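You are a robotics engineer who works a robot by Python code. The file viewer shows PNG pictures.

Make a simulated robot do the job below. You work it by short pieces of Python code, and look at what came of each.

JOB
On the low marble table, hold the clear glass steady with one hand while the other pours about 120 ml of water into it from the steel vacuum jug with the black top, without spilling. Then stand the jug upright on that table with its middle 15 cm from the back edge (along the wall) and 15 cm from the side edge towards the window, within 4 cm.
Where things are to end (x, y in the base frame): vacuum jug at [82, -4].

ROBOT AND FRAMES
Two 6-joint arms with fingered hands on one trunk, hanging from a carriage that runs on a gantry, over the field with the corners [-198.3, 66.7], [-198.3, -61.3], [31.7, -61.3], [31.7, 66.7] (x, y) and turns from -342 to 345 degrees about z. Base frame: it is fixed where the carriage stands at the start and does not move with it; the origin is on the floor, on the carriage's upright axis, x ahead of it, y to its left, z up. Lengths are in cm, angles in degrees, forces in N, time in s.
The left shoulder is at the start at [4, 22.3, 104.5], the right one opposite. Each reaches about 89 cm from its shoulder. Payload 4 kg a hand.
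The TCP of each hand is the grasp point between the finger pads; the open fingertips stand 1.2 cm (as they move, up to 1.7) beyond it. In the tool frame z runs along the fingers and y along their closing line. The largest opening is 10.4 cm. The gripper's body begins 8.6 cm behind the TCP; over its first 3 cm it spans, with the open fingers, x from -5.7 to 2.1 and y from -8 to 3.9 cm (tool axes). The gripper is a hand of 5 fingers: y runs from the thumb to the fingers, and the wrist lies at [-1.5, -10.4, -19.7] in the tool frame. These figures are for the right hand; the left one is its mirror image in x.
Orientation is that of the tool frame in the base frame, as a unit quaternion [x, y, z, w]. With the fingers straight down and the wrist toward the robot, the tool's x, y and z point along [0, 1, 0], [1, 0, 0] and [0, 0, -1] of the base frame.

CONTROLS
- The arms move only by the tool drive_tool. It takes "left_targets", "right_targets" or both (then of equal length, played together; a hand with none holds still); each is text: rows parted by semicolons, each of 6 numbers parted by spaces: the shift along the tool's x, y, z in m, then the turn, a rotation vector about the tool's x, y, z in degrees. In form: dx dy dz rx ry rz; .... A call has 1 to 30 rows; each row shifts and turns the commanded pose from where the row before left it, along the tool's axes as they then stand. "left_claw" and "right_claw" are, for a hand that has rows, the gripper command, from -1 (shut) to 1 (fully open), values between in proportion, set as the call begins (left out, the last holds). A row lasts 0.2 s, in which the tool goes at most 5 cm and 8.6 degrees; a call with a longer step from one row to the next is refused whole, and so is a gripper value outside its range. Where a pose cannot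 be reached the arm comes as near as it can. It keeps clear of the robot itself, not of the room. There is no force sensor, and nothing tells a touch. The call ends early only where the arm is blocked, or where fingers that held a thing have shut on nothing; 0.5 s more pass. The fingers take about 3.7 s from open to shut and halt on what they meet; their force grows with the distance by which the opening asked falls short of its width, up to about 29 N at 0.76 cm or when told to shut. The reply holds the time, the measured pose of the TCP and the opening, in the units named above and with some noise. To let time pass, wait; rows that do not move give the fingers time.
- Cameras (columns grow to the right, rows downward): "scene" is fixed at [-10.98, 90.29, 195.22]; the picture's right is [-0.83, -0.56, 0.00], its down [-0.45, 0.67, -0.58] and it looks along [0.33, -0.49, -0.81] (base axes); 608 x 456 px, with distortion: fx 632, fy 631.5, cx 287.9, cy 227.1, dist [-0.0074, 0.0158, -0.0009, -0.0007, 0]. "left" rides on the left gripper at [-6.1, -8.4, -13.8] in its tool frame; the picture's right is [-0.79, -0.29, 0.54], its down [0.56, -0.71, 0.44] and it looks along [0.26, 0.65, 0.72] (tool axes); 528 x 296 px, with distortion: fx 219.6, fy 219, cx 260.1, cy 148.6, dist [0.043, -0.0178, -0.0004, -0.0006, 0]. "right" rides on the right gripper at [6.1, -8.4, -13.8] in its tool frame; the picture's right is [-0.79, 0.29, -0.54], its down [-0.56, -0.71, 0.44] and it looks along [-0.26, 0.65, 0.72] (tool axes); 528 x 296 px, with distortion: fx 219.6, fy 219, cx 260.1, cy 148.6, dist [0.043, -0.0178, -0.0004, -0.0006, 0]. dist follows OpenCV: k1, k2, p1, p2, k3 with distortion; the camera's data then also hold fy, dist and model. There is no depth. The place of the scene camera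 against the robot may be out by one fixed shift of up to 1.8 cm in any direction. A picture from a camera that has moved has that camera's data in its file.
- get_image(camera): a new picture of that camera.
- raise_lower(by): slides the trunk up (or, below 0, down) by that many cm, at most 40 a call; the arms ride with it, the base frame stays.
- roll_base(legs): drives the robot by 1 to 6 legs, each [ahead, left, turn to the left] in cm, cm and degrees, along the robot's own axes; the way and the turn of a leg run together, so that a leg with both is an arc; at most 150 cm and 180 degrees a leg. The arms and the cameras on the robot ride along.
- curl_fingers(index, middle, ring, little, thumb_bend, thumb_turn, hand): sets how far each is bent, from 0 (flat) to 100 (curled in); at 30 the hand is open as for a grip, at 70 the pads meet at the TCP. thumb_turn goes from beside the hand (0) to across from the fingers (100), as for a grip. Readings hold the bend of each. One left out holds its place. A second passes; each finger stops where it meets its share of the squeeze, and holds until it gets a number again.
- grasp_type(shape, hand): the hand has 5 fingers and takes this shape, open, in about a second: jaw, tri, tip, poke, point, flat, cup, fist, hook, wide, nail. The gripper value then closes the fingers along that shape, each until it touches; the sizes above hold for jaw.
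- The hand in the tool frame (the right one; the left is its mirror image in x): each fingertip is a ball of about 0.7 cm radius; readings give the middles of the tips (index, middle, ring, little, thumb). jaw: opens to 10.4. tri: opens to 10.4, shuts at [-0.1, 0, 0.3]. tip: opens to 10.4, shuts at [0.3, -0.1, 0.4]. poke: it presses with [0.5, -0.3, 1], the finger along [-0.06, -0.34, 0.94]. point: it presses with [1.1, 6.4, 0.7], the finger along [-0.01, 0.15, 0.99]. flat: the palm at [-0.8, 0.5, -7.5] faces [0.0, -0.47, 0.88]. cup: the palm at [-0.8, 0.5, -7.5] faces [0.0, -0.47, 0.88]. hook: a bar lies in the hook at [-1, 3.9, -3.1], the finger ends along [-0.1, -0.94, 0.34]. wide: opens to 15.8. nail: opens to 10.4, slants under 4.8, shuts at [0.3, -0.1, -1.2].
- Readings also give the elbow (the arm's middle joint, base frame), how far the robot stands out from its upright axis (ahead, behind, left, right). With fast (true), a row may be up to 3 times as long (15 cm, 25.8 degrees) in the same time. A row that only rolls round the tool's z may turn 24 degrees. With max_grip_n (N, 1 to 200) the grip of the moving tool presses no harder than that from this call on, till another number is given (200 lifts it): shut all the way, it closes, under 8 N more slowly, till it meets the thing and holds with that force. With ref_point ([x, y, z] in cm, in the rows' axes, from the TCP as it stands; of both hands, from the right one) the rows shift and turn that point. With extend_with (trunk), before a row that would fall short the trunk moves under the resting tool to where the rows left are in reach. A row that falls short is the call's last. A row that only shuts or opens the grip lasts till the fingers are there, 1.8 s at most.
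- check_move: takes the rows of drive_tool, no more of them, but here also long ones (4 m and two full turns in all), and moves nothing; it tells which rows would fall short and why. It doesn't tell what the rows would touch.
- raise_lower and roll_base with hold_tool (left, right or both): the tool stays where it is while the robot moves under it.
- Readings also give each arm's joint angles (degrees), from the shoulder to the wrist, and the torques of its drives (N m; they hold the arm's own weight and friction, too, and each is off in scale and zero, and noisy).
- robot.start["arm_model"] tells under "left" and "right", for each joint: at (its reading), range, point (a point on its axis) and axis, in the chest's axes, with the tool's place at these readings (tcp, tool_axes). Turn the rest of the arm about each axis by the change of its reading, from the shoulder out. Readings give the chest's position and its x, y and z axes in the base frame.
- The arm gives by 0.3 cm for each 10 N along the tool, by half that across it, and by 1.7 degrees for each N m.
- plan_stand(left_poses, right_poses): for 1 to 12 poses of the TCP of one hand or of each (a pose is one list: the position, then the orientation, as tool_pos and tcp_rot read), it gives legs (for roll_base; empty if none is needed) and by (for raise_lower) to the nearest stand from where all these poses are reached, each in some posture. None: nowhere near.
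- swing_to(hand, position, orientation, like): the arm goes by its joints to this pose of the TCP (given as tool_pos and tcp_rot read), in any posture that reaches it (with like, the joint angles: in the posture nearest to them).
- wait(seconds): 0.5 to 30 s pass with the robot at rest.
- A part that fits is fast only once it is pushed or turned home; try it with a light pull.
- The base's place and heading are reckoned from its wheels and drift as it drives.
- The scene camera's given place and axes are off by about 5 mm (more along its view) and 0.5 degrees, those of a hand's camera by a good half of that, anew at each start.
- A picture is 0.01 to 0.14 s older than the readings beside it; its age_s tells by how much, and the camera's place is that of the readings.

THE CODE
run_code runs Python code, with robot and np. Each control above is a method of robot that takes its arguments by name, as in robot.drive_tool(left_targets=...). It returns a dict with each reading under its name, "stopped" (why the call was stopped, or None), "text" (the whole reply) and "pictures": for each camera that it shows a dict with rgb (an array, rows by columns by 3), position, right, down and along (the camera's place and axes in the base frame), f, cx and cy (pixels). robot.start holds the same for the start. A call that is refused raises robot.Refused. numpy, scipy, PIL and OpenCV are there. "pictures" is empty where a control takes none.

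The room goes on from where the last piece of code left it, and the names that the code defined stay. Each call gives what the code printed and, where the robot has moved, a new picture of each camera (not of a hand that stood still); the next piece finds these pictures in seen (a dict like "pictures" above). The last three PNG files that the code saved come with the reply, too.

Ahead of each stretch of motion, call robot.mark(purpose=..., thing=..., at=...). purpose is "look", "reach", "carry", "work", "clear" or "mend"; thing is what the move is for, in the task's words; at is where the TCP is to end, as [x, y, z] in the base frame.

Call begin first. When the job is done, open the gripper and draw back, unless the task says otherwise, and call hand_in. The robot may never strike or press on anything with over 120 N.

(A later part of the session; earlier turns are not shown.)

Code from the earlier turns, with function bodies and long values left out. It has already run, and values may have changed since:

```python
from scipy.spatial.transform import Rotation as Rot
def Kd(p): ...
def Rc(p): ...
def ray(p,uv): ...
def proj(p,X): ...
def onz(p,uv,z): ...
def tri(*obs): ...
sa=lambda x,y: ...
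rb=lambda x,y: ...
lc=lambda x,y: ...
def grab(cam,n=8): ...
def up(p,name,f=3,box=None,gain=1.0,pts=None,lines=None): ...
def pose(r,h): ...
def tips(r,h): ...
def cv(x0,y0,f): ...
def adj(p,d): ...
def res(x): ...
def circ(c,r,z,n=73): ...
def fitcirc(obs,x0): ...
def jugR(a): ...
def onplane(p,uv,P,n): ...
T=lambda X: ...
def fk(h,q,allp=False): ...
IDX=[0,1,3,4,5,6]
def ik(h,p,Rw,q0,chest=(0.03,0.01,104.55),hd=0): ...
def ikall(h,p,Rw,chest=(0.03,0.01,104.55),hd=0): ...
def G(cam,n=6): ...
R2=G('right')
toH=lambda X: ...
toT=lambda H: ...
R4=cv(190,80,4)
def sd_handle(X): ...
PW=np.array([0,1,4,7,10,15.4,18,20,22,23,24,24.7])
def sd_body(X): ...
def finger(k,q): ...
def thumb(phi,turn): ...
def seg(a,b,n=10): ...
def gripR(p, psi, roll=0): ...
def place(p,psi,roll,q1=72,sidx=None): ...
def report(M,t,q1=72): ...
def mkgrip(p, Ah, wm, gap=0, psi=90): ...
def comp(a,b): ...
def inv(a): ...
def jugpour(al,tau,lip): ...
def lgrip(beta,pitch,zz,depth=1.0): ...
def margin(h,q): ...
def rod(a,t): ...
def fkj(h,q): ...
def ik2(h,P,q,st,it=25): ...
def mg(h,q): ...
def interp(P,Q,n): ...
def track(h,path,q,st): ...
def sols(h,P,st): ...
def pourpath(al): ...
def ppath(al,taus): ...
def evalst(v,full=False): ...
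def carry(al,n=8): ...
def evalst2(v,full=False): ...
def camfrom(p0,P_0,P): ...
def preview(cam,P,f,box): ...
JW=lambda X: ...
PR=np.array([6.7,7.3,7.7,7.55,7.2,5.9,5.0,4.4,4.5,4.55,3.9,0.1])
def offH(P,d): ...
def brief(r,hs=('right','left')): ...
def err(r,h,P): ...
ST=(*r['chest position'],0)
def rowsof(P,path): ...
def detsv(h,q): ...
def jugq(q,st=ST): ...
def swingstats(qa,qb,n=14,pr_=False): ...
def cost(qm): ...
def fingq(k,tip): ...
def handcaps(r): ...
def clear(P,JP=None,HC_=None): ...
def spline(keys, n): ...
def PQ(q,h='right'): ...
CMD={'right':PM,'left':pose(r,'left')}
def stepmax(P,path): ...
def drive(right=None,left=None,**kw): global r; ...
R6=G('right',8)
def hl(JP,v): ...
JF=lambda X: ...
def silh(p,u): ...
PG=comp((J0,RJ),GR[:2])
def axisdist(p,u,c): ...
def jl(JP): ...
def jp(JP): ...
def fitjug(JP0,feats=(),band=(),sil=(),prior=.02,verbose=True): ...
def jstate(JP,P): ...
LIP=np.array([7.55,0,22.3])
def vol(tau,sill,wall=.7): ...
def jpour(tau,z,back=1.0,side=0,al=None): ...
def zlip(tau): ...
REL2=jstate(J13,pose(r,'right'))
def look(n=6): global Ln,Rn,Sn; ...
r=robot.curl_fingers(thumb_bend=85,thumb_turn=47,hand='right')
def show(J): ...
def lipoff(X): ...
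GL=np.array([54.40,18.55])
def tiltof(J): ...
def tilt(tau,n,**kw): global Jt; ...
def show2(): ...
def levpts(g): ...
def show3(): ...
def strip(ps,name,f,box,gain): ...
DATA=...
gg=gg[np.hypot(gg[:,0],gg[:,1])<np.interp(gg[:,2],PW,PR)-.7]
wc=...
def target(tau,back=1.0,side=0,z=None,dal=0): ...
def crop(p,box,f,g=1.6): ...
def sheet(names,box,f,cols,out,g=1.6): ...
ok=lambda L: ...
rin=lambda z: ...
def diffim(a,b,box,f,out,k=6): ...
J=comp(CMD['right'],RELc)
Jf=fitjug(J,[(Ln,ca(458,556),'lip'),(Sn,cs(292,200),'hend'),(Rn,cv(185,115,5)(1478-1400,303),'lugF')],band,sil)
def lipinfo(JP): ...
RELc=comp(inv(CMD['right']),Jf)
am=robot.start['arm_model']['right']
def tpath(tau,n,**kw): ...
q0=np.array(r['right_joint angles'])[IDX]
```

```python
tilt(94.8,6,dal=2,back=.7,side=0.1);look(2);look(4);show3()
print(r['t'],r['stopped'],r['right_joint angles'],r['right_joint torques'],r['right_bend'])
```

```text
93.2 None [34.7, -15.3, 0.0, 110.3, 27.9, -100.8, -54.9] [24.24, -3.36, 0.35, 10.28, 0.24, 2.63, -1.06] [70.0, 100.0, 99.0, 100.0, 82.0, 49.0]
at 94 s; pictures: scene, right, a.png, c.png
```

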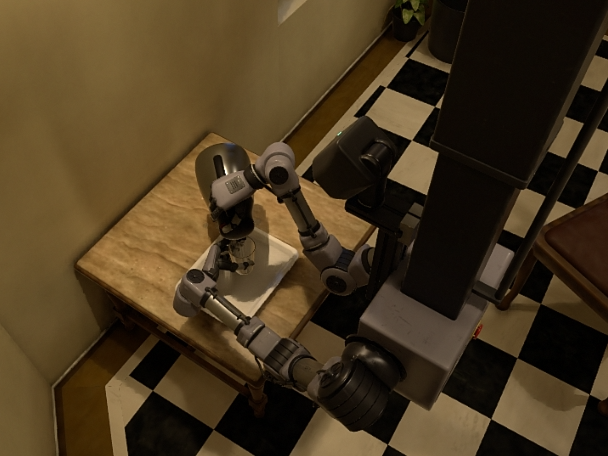

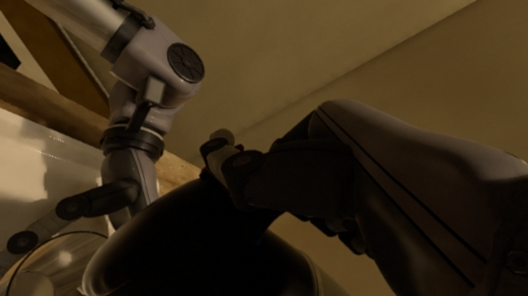

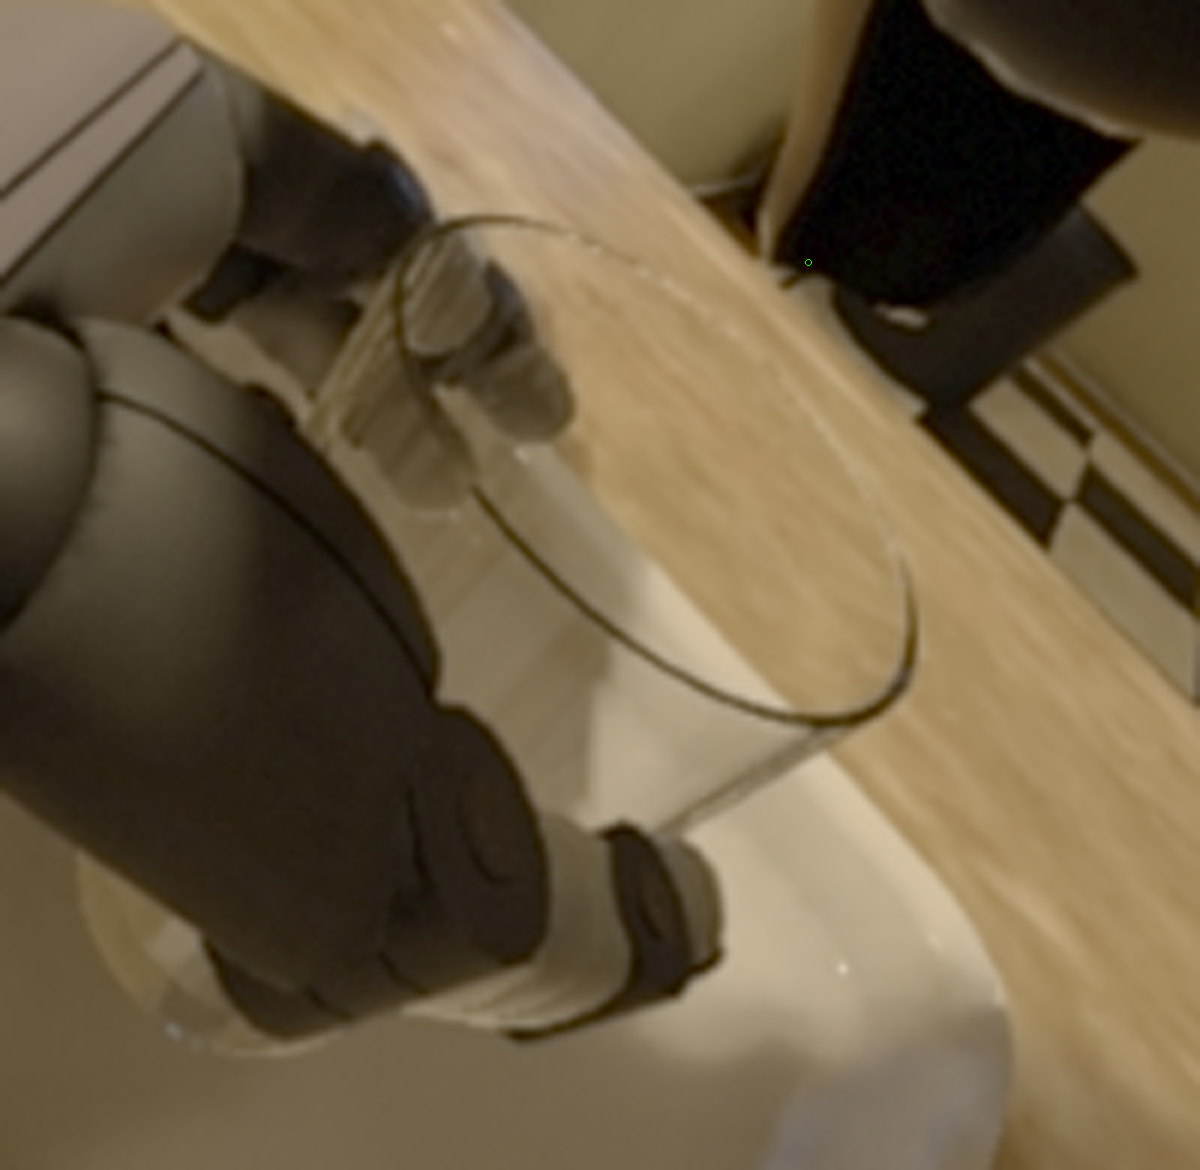

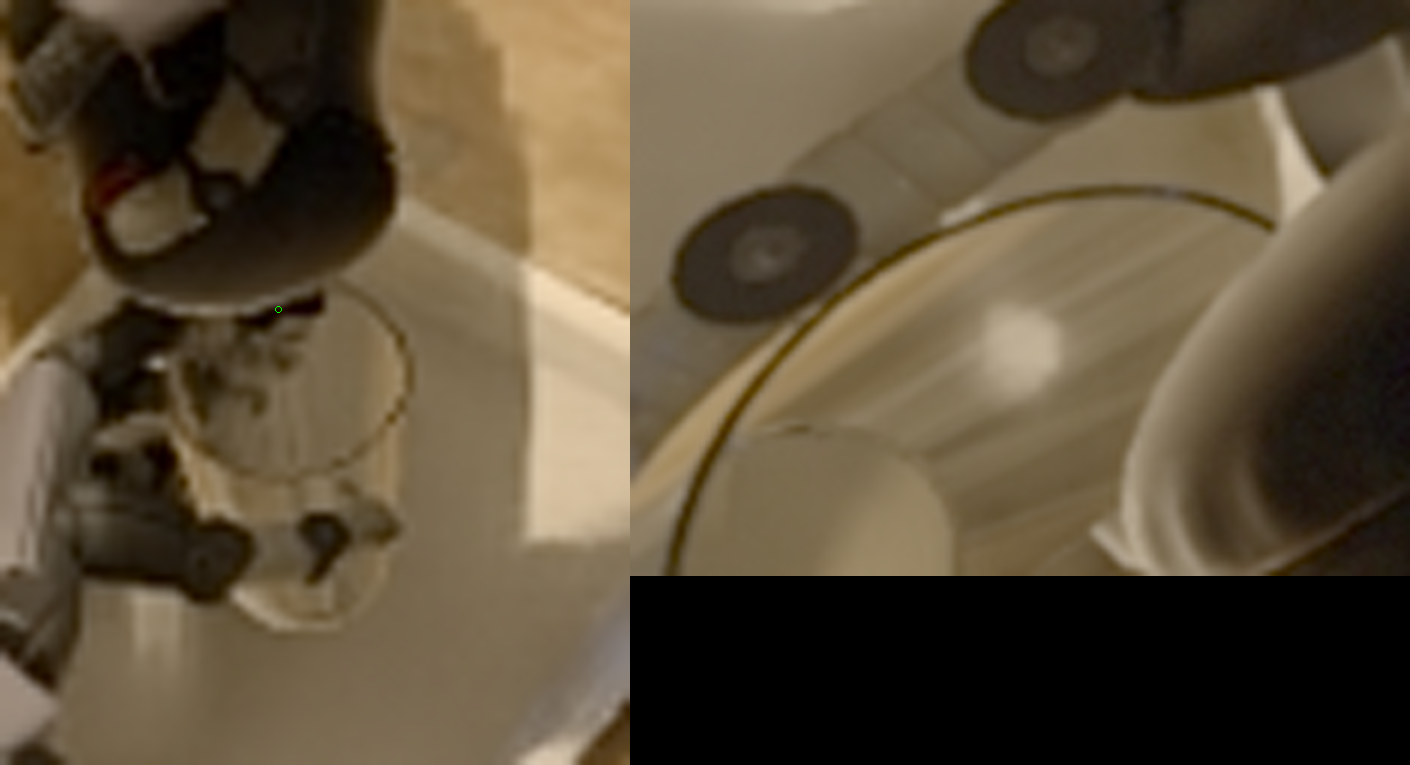

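```python
import linecache
src={k:''.join(v[2]) for k,v in linecache.cache.items() if k.startswith('code') and len(v)>2}
def Jof(q,rel):
    a,b,Pj,A=fkj('right',np.array(q,float));return comp((a+np.array(ST[:3]),Rot.from_matrix(b)),rel)
qf=[35.0,-12.4,109.6,30.6,-99.7,-50.3];a,b,_,_=fkj('right',np.array(qf));relf=comp(inv((a+np.array(ST[:3]),Rot.from_matrix(b))),Jf)
D2=DATA+[(q,Jof(q,relf),t) for q,t in[([35.1,-9.3,108.3,31.7,-96.5,-41.3],[.12,2.59,-.85]),([35.4,-10.6,108.5,31.9,-98.4,-45.8],[.16,2.56,-.86]),(qf,[.27,2.53,-.94]),([34.7,-15.3,110.3,27.9,-100.8,-54.9],[.24,2.63,-1.06])]]
qg,_,_=ik2('right',PG,[-4.5,11.2,117.3,-49.1,-49.5,131.1],ST)
D2+=[([33.7,15.2,119.4,-163.2,114.9,-171.8],None,[.38,-.715,.05]),(qg,None,[-1.11,.78,-.06])]
for V in (0,150,300,450,600,800,1000):
    rowsA=[];rhs=[]
    for q,J_,tq in D2:
        a,b,Pj,A=fkj('right',np.array(q,float));Pj=Pj+ST[:3];a=a+ST[:3]
        if J_: W=J_[0]+J_[1].apply(gg);wc=W[np.argsort(W[:,2])[:max(1,int(V/.027))]].mean(0)
        for i,j in enumerate((3,4,5)):
            arm=lambda X:np.cross(A[j],X-Pj[j])[2]/100
            row=[arm(Pj[j]+b[:,k]) for k in range(3)]+list(np.eye(3)[i])
            row+=[arm(J_[0]+J_[1].apply([-.4,0,0])),arm(Pj[j]+J_[1].apply([0,0,1]))] if J_ else [0,0]
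            rowsA.append(row);rhs.append(tq[i]-(V*.00981*arm(wc) if J_ else 0))
    co,*_=np.linalg.lstsq(np.array(rowsA),np.array(rhs),rcond=None);e=np.array(rowsA)@co-rhs
    print(V,'empty N',co[6].round(1),'w',(co[7]/co[6]).round(1),'off',co[3:6].round(2),'rms',np.sqrt((e**2).mean()).round(3))
    if V==300: print(e.reshape(-1,3).T.round(2))
```

```text
0 empty N 13.8 w 5.9 off [-0.34  0.21  0.01] rms 0.129
150 empty N 12.3 w 5.7 off [-0.34  0.21  0.01] rms 0.129
300 empty N 10.9 w 5.4 off [-0.34  0.21  0.  ] rms 0.128
[[ 0.05  0.22  0.22  0.02 -0.03  0.05  0.1   0.05 -0.05 -0.03 -0.1  -0.01
  -0.51  0.02]
 [-0.04 -0.01  0.1  -0.12 -0.11  0.2   0.17 -0.02 -0.09 -0.04  0.04 -0.02
   0.04 -0.1 ]
 [-0.12 -0.04 -0.02 -0.01 -0.01  0.03  0.   -0.   -0.02 -0.07 -0.05  0.02
   0.37 -0.07]]
450 empty N 9.5 w 5.0 off [-0.35  0.2  -0.01] rms 0.127
600 empty N 8.1 w 4.4 off [-0.35  0.2  -0.02] rms 0.127
800 empty N 6.2 w 3.0 off [-0.36  0.19 -0.03] rms 0.126
1000 empty N 4.3 w 0.3 off [-0.36  0.19 -0.05] rms 0.126
at 94 s; pictures: none, as the robot has not moved
```

```python
tilt(98.3,6,dal=4,back=.7,side=0.3);look(2);look(4);show3()
print(r['t'],r['stopped'],r['right_joint angles'],r['right_joint torques'],r['right_bend'])
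```

```text
95.4 None [34.1, -16.2, 0.0, 111.5, 27.7, -101.7, -57.9] [25.14, -3.64, 0.57, 9.38, 0.35, 2.6, -0.99] [70.0, 100.0, 98.0, 100.0, 77.0, 49.0]
at 96 s; pictures: scene, right, a.png, c.png
```

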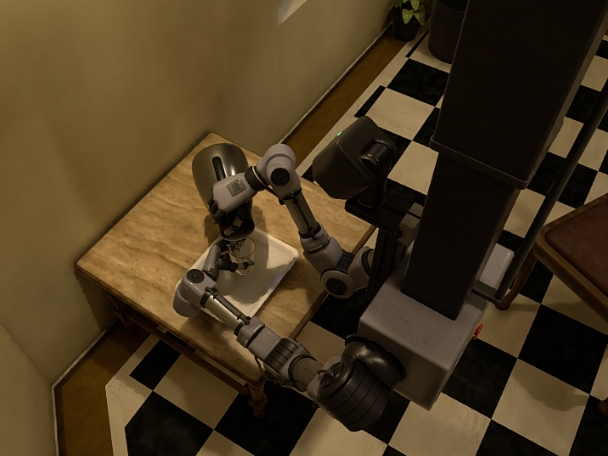

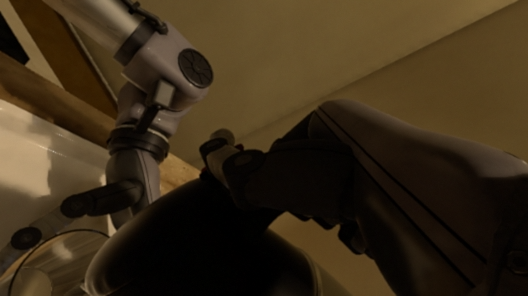

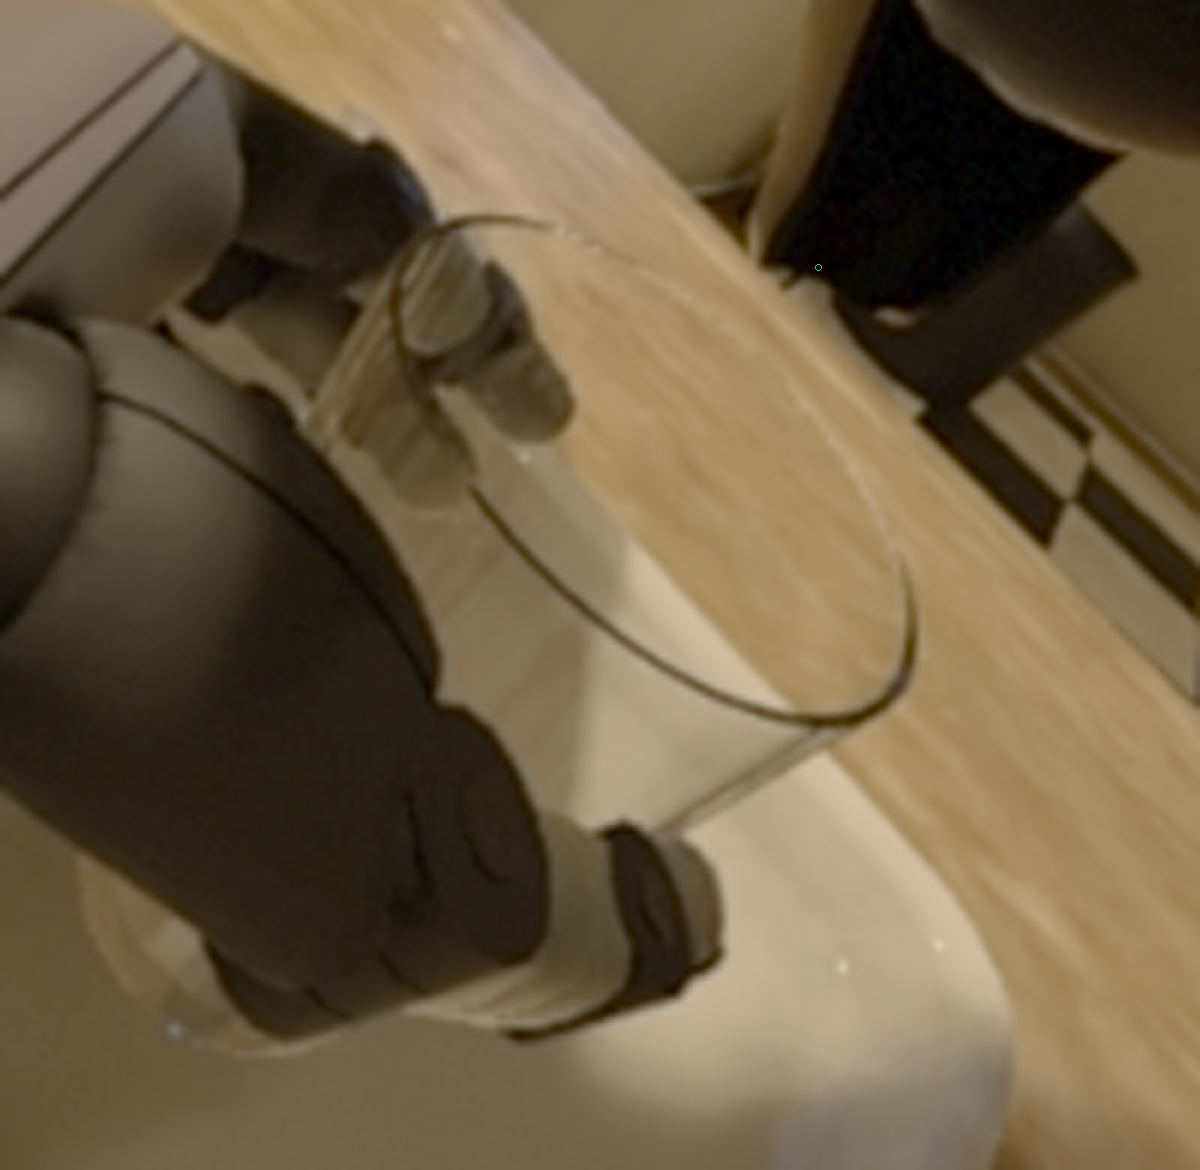

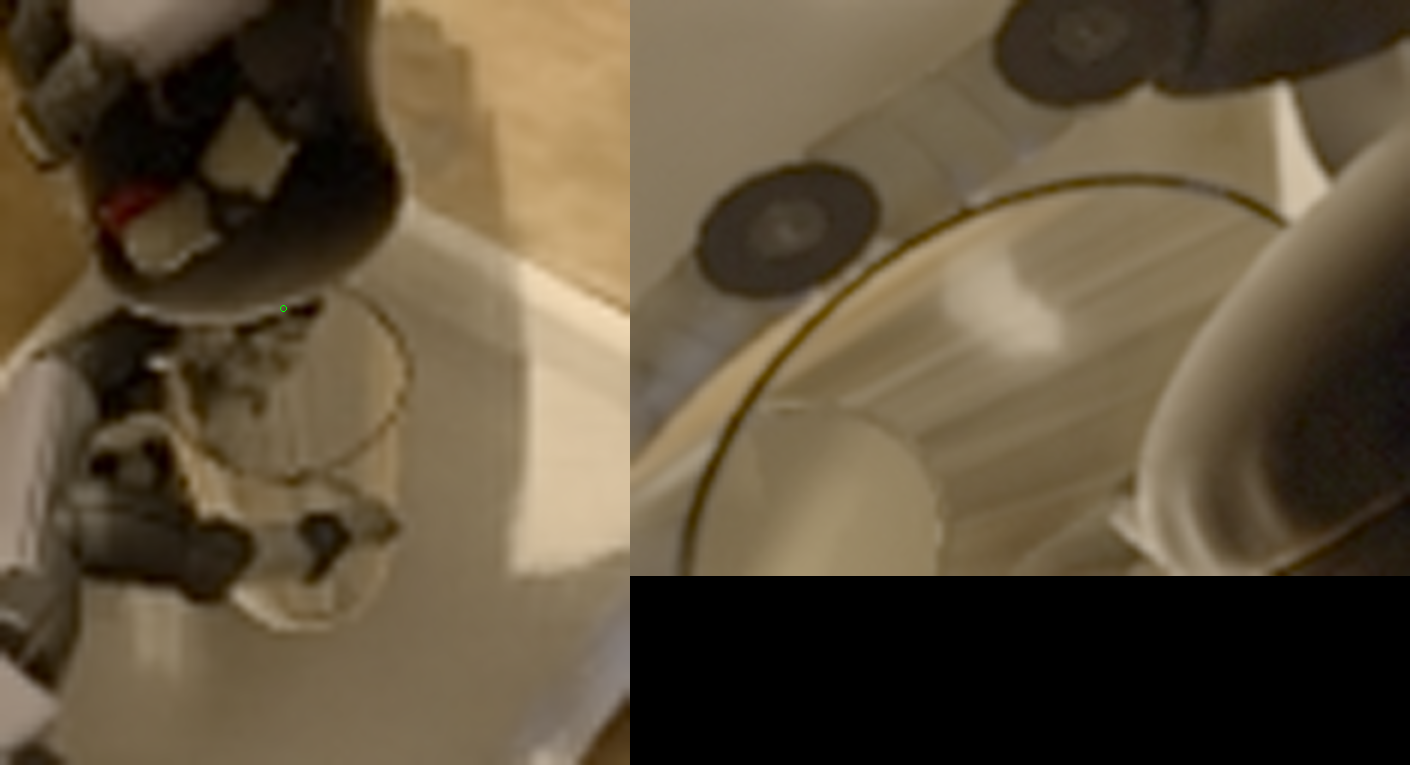

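```python
L34,S34,R34=Ln,Sn,Rn
sheet(['R6','R10','R16','R32','R34'],(140,115,260,240),4,3,'a.png',2.6)
print(ok(['R0','R1','R2','R3','R4','R5','R6','L4','S','S0']))
up(R4,'b.png',8,(20,110,190,260),2.6)
up(R6,'c.png',7,(20,140,230,296),3.0)
print(r['text'])
```

```text
['R0', 'R1', 'R2', 'R6', 'L4', 'S', 'S0']
Traceback (most recent call last):
  File "code91", line 4, in <module>
    up(R4,'b.png',8,(20,110,190,260),2.6)
    ~~^^^^^^^^^^^^^^^^^^^^^^^^^^^^^^^^^^^
  File "code3", line 13, in up
    a=p['rgb'].astype(np.float32)/255
      ~^^^^^^^
TypeError: 'function' object is not subscriptable
at 96 s; pictures: a.png
```

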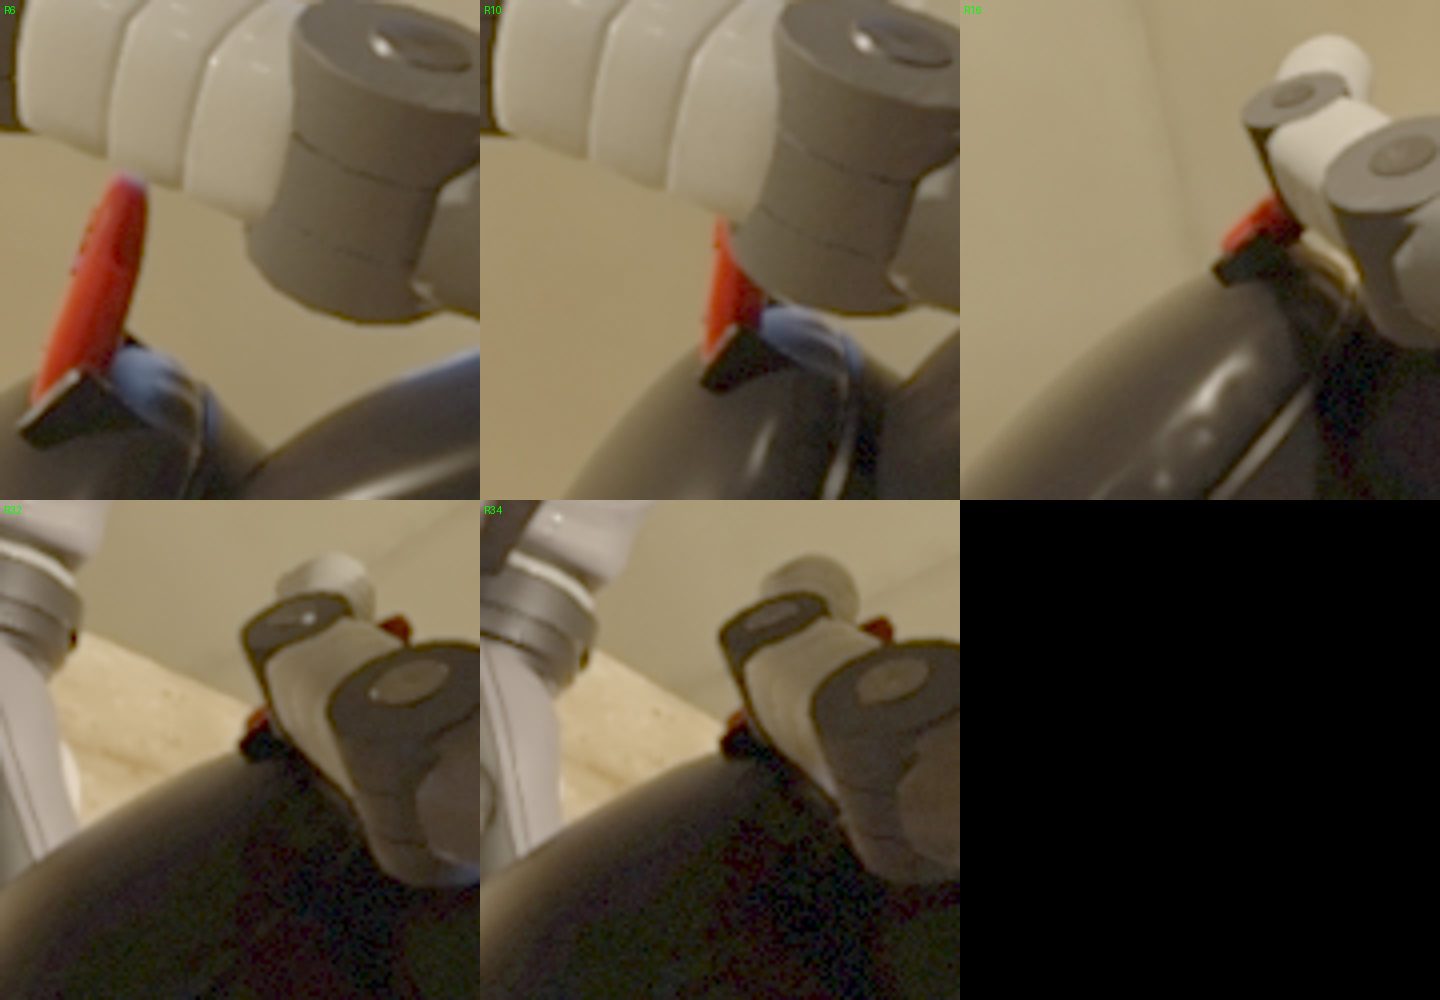

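```python
up(R2,'b.png',9,(20,100,180,260),2.6)
up(R6,'c.png',7,(20,140,230,296),3.0)
sheet(['L9','L10'],(360,55,480,145),7,2,'a.png',2.8)
print(r['text'])
```

```text
t: 95.4
left_tool_pos: [53.99, 18.0, 49.96]
left_tcp_rot: [0.712, 0.395, -0.508, 0.283]
left_gripper_width: 5.69
left_shape: jaw
left_bend: [48.0, 48.0, 49.0, 53.0, 48.0, 99.0]
left_fingertips: [[-0.88, 3.51, 0.42], [0.99, 3.62, 0.36], [2.87, 3.5, 0.01], [4.91, 2.99, -1.13], [0.05, -3.65, 0.27]]
left_joint angles: [30.7, -14.3, 0.0, 66.0, 60.9, -79.9, -1.4]
left_joint torques: [15.62, -5.4, -1.21, 7.4, 0.83, 0.2, -0.02]
left_elbow: [23.54, 41.83, 59.88]
right_tool_pos: [58.4, 21.77, 67.11]
right_tcp_rot: [0.161, 0.956, 0.12, 0.213]
right_gripper_width: 3.61
right_shape: fingers
right_bend: [70.0, 100.0, 98.0, 100.0, 77.0, 49.0]
right_fingertips: [[0.55, 0.9, 0.42], [-1.0, -1.05, -5.73], [-2.61, -0.62, -6.0], [-3.94, -2.25, -6.94], [4.98, 1.29, -2.28]]
right_joint angles: [34.1, -16.2, 0.0, 111.5, 27.7, -101.7, -57.9]
right_joint torques: [25.14, -3.64, 0.57, 9.38, 0.35, 2.6, -0.99]
right_elbow: [25.07, 15.44, 61.32]
right joints allow a turn about the tool's z of: [0.0, -20.0]
trunk travel left (down, up): [-4.3, 75.7]
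robot x, y, heading: [0.07, 28.28, -0.1]
stands out: [62.3, 9.4, 29.1, 29.1]
chest position: [-0.11, 28.18, 87.04]
chest axes: [[1.0, -0.0014, -0.0009], [0.0014, 1.0, 0.0003], [0.0009, -0.0003, 1.0]]
at 96 s; pictures: b.png, c.png, a.png
```

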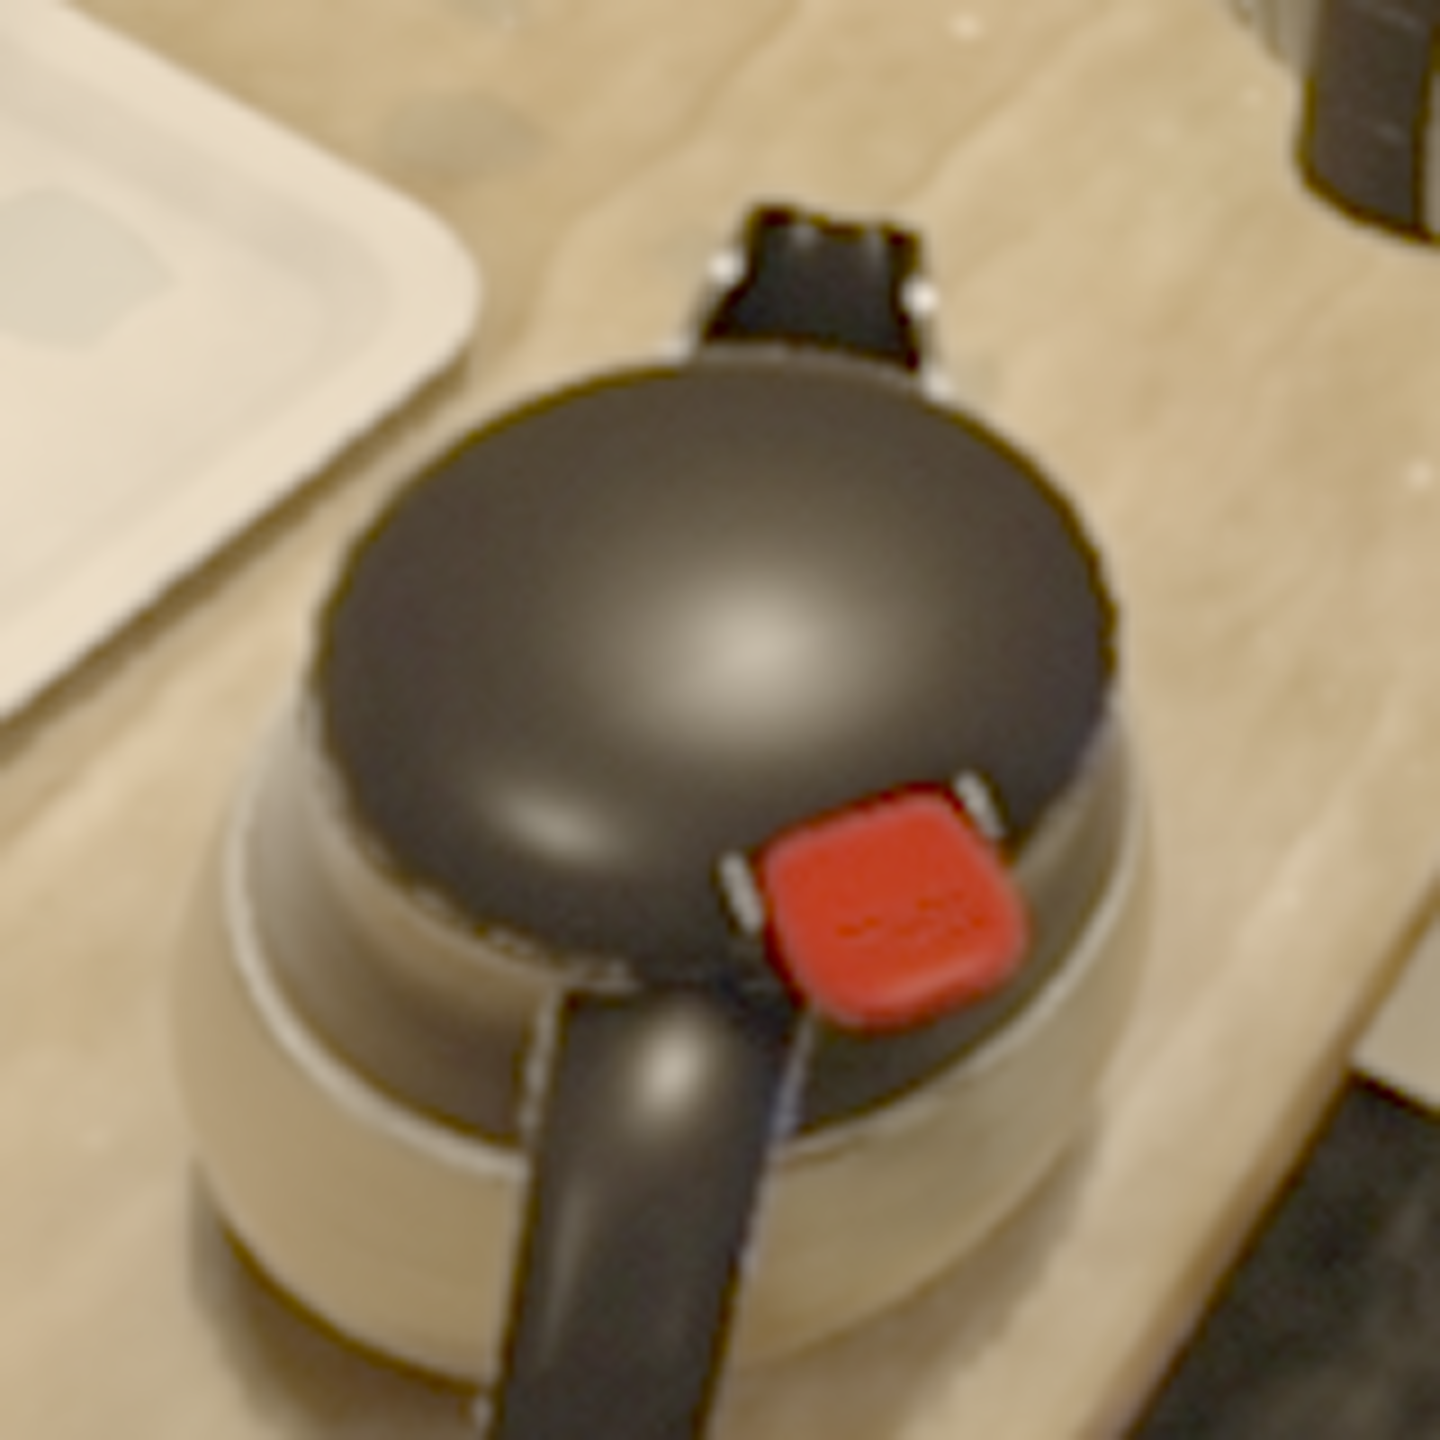

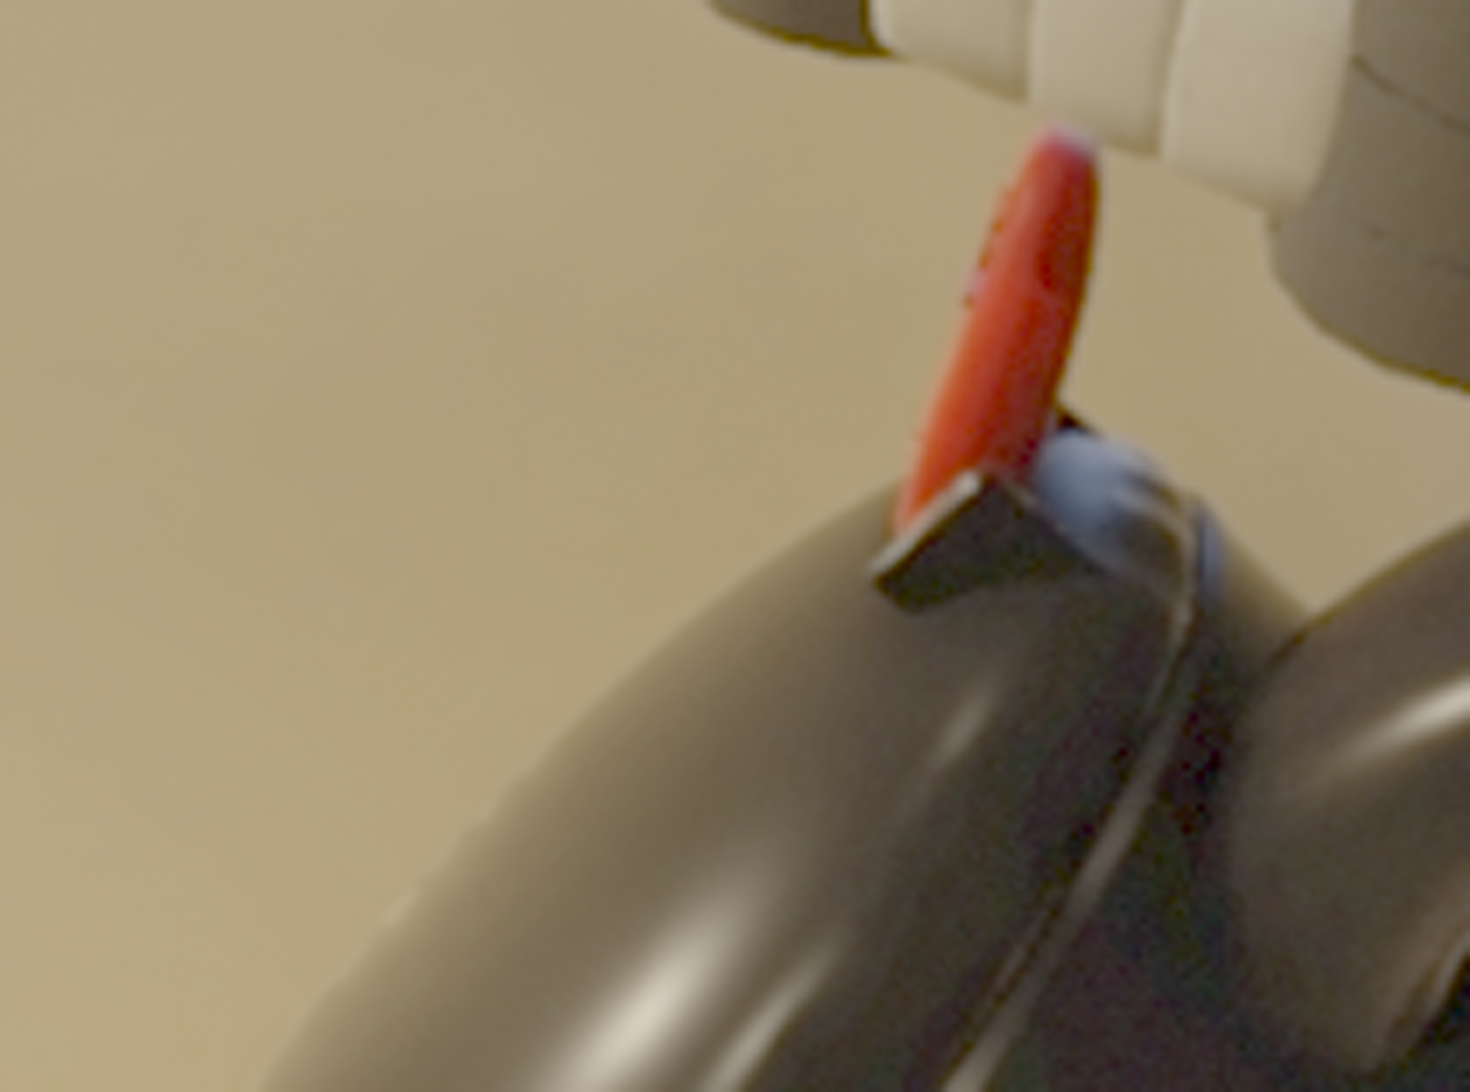

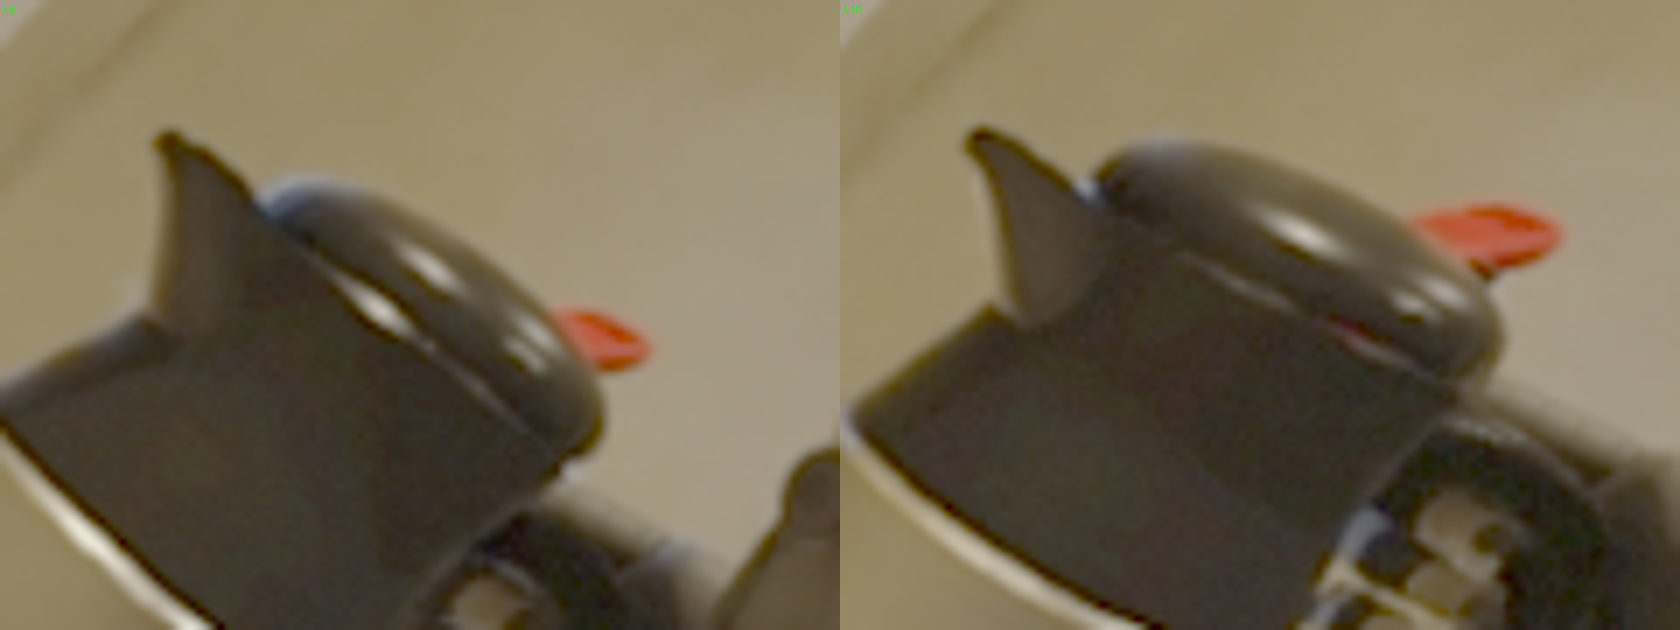

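```python
for nm in ('J13','J16','J17','J18','J22','J26'): print(nm,lipinfo(globals()[nm]))
rim=circ(GL,3.6,53.42,73)
def gap(JP):
    loc=JP[1].inv().apply(rim-JP[0])
    pts=np.vstack([JP[0]+JP[1].apply(circ([0,0],np.interp(z,PW,PR),z)) for z in(0,1,2.5,4,7)])
    return 'rim gap %.1f lowest z %.1f'%(sd_body(loc).min(),pts[:,2].min())
for tau,z,back in[(55,60.5,1.5),(58,59.5,1.5),(60,59,1.2)]:
    p=tpath(tau,12,dal=-14,back=back,z=z)
    print(tau,'with thumb',gap(comp(p[-1],RELc)),'| without',lipinfo(comp(p[-1],REL2)),gap(comp(p[-1],REL2)))
    print([gap(comp(P,RELc)) for P in p[::3]])
d=comp(inv(RELc),REL2);print(d[0],np.degrees(d[1].as_rotvec()))
for k,s in src.items():
    if 'curl_fingers' in s and 'robot.curl' in s: print('#',k,[l for l in s.split('\n') if 'robot.curl' in l or 'drive(' in l])
```

```text
J13 tilt 38.6 heading 122.3 lip(fwd,left,z) [-0.5  -1.62 63.73] roll -1.8
J16 tilt 40.3 heading 106.5 lip(fwd,left,z) [-0.25 -1.96 63.49] roll 6.1
J17 tilt 53.4 heading 122.4 lip(fwd,left,z) [-1.58  1.48 59.6 ] roll 4.1
J18 tilt 55.6 heading 124.1 lip(fwd,left,z) [-0.56 -0.68 57.99] roll 1.3
J22 tilt 66.7 heading 121.3 lip(fwd,left,z) [-0.77 -0.1  56.17] roll 4.4
J26 tilt 77.9 heading 119.8 lip(fwd,left,z) [-0.97 -0.45 56.06] roll 3.9
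55 with thumb rim gap 6.3 lowest z 48.4 | without tilt 62.0 heading 144.6 lip(fwd,left,z) [-3.17 -0.76 59.81] roll -7.0 rim gap 7.8 lowest z 50.0
['rim gap 5.8 lowest z 57.4', 'rim gap 6.2 lowest z 55.2', 'rim gap 6.5 lowest z 52.5', 'rim gap 6.5 lowest z 50.0']
58 with thumb rim gap 6.0 lowest z 48.4 | without tilt 64.9 heading 144.3 lip(fwd,left,z) [-3.2  -0.77 58.88] roll -6.4 rim gap 7.4 lowest z 50.0
['rim gap 5.7 lowest z 57.4', 'rim gap 6.0 lowest z 55.2', 'rim gap 6.2 lowest z 52.6', 'rim gap 6.1 lowest z 50.0']
60 with thumb rim gap 5.6 lowest z 48.5 | without tilt 66.8 heading 144.0 lip(fwd,left,z) [-2.93 -0.85 58.43] roll -6.0 rim gap 7.0 lowest z 50.2
['rim gap 5.7 lowest z 57.4', 'rim gap 5.9 lowest z 55.3', 'rim gap 5.9 lowest z 52.7', 'rim gap 5.8 lowest z 50.1']
[-3.16 -5.4  -0.02] [-12.88   6.75  -6.32]
# code13 ["r=robot.curl_fingers(index=42,middle=42,ring=42,little=42,thumb_bend=40,hand='right')"]
# code17 ["r=robot.curl_fingers(index=55,middle=83,ring=83,little=83,hand='right')"]
# code38 ["drive(right=path);brief(r,['right']);print(err(r,'right',PG))", "r=robot.curl_fingers(middle=100,ring=100,little=100,hand='right');brief(r,['right']);print(toH(r['right_fingertips']).round(2).tolist())"]
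# code49 ["r=robot.curl_fingers(index=69,thumb_bend=56,thumb_turn=41,hand='right');brief(r,['right']);print(toH(r['right_fingertips']).round(2).tolist())"]
# code50 ["r=robot.curl_fingers(thumb_bend=80,hand='right');brief(r,['right']);print(toH(r['right_fingertips']).round(2).tolist())"]
# code51 ["r=robot.curl_fingers(thumb_bend=85,thumb_turn=47,hand='right');brief(r,['right']);print(toH(r['right_fingertips']).round(2).tolist())"]
at 96 s; pictures: none, as the robot has not moved
```

```python
def tpath_e(tau,n,**kw):
    Jt_=target(tau,**kw);J=comp(CMD['right'],RELc)
    a=(J[0]+J[1].apply(LIP),J[1]);b=(Jt_[0]+Jt_[1].apply(LIP),Jt_[1]);rv=(a[1].inv()*b[1]).as_rotvec();out=[]
    for i in range(1,n+1):
        s_=.5-.5*np.cos(np.pi*i/n);R_=a[1]*Rot.from_rotvec(rv*s_);p_=a[0]+(b[0]-a[0])*s_
        out.append(comp((p_-R_.apply(LIP),R_),inv(RELc)))
    return out,Jt_
p,Jt=tpath_e(50,14,dal=-20,back=.5,z=61.6)
c=robot.check_move(right_targets=rowsof(CMD['right'],p));print(c['text'][:80],stepmax(CMD['right'],p) if stepmax.__code__.co_argcount==2 else '',[gap(comp(P,RELc)) for P in p[5::4]])
assert c['text'].startswith('every row')
robot.mark(purpose='mend',thing='vacuum jug',at=[float(x) for x in p[-1][0]])
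drive(right=p);look(3);L35,S35,R35=Ln,Sn,Rn
print(r['right_joint angles'],r['right_joint torques'],r['right_bend'])
r=robot.curl_fingers(thumb_bend=56,thumb_turn=41,hand='right');print(r['right_bend'],r['right_fingertips'])
look(2);look(4);L36,S36,R36=Ln,Sn,Rn
sheet(['R14','R35','R36'],(140,115,260,240),4,3,'a.png',2.2)
sheet(['S14','S35','S36'],(200,150,290,280),6,3,'b.png',1.6)
```

```text
every row is in reach
right fingertips at the last pose, as now bent (base frame (np.float64(1.22), np.float64(5.79)) ['rim gap 6.4 lowest z 54.4', 'rim gap 6.1 lowest z 49.7', 'rim gap 5.6 lowest z 47.9']
[40.5, 11.6, 0.0, 92.5, 65.2, -82.4, -12.4] [27.07, 3.26, -0.09, 10.99, 0.78, 2.46, -0.22] [70.0, 100.0, 99.0, 100.0, 81.0, 51.0]
[70.0, 100.0, 98.0, 100.0, 48.0, 41.0] [[0.55, 0.9, 0.42], [-1.01, -1.06, -5.88], [-2.73, -0.57, -6.0], [-3.92, -2.34, -7.14], [7.08, -1.91, -2.37]]
at 101 s; pictures: scene, right, a.png, b.png
```

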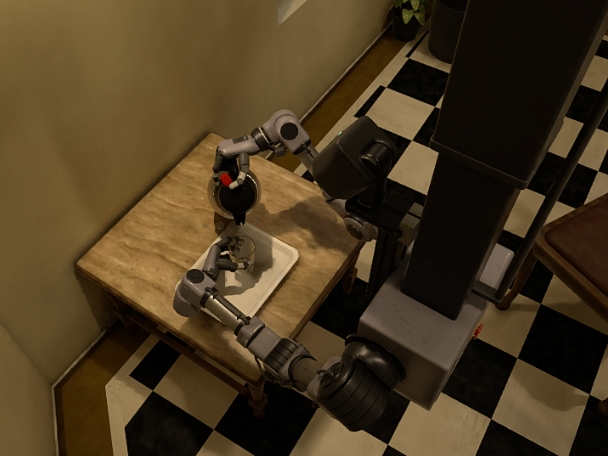

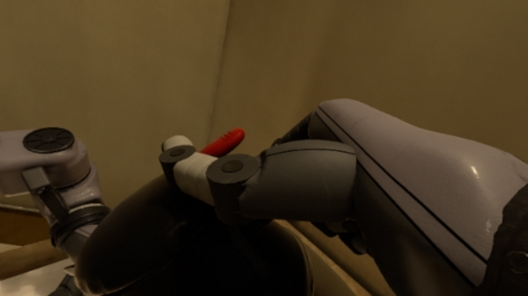

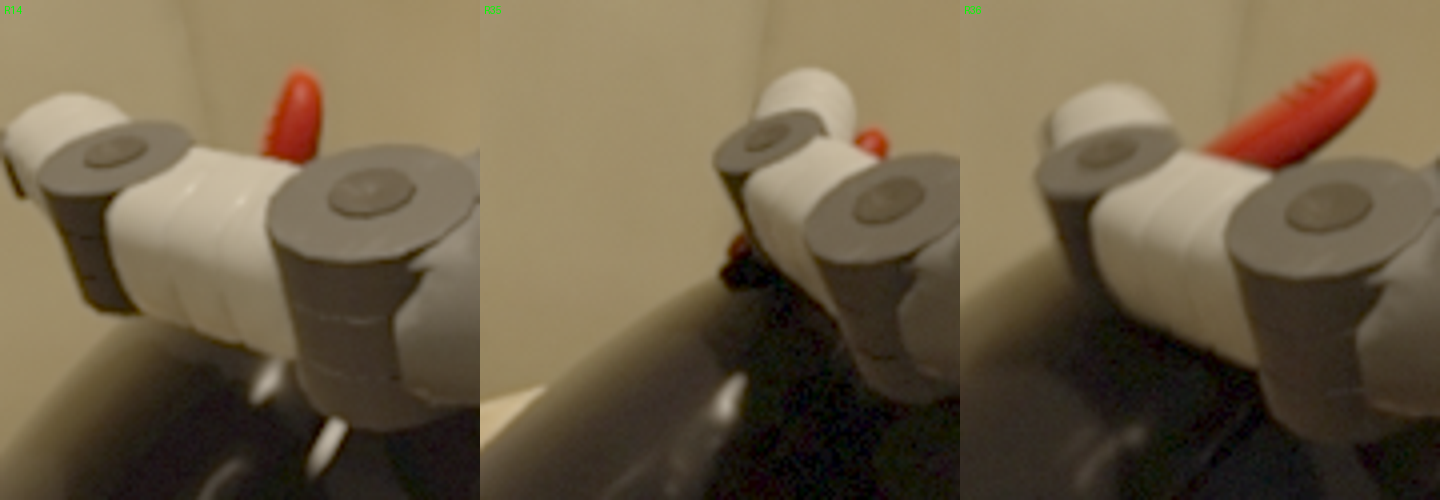

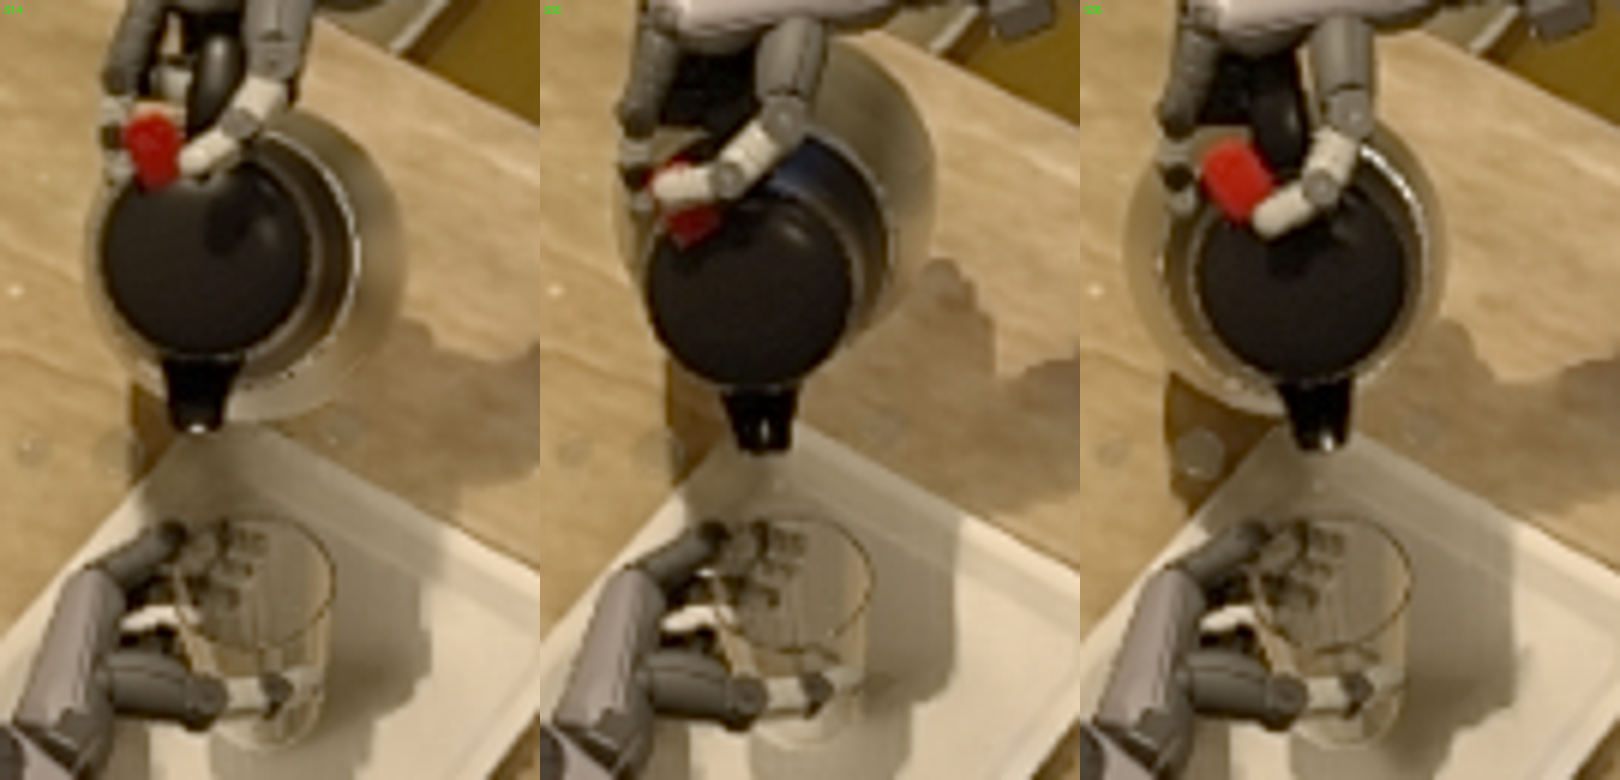

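```python
look(6);L36,S36,R36=Ln,Sn,Rn
up(Ln,'a.png',4,(200,0,528,296),2.2)
up(Rn,'b.png',5,(50,100,350,296),2.8)
up(Sn,'c.png',8,(190,130,330,290),1.8)
```

```text
at 101 s; pictures: a.png, b.png, c.png
```

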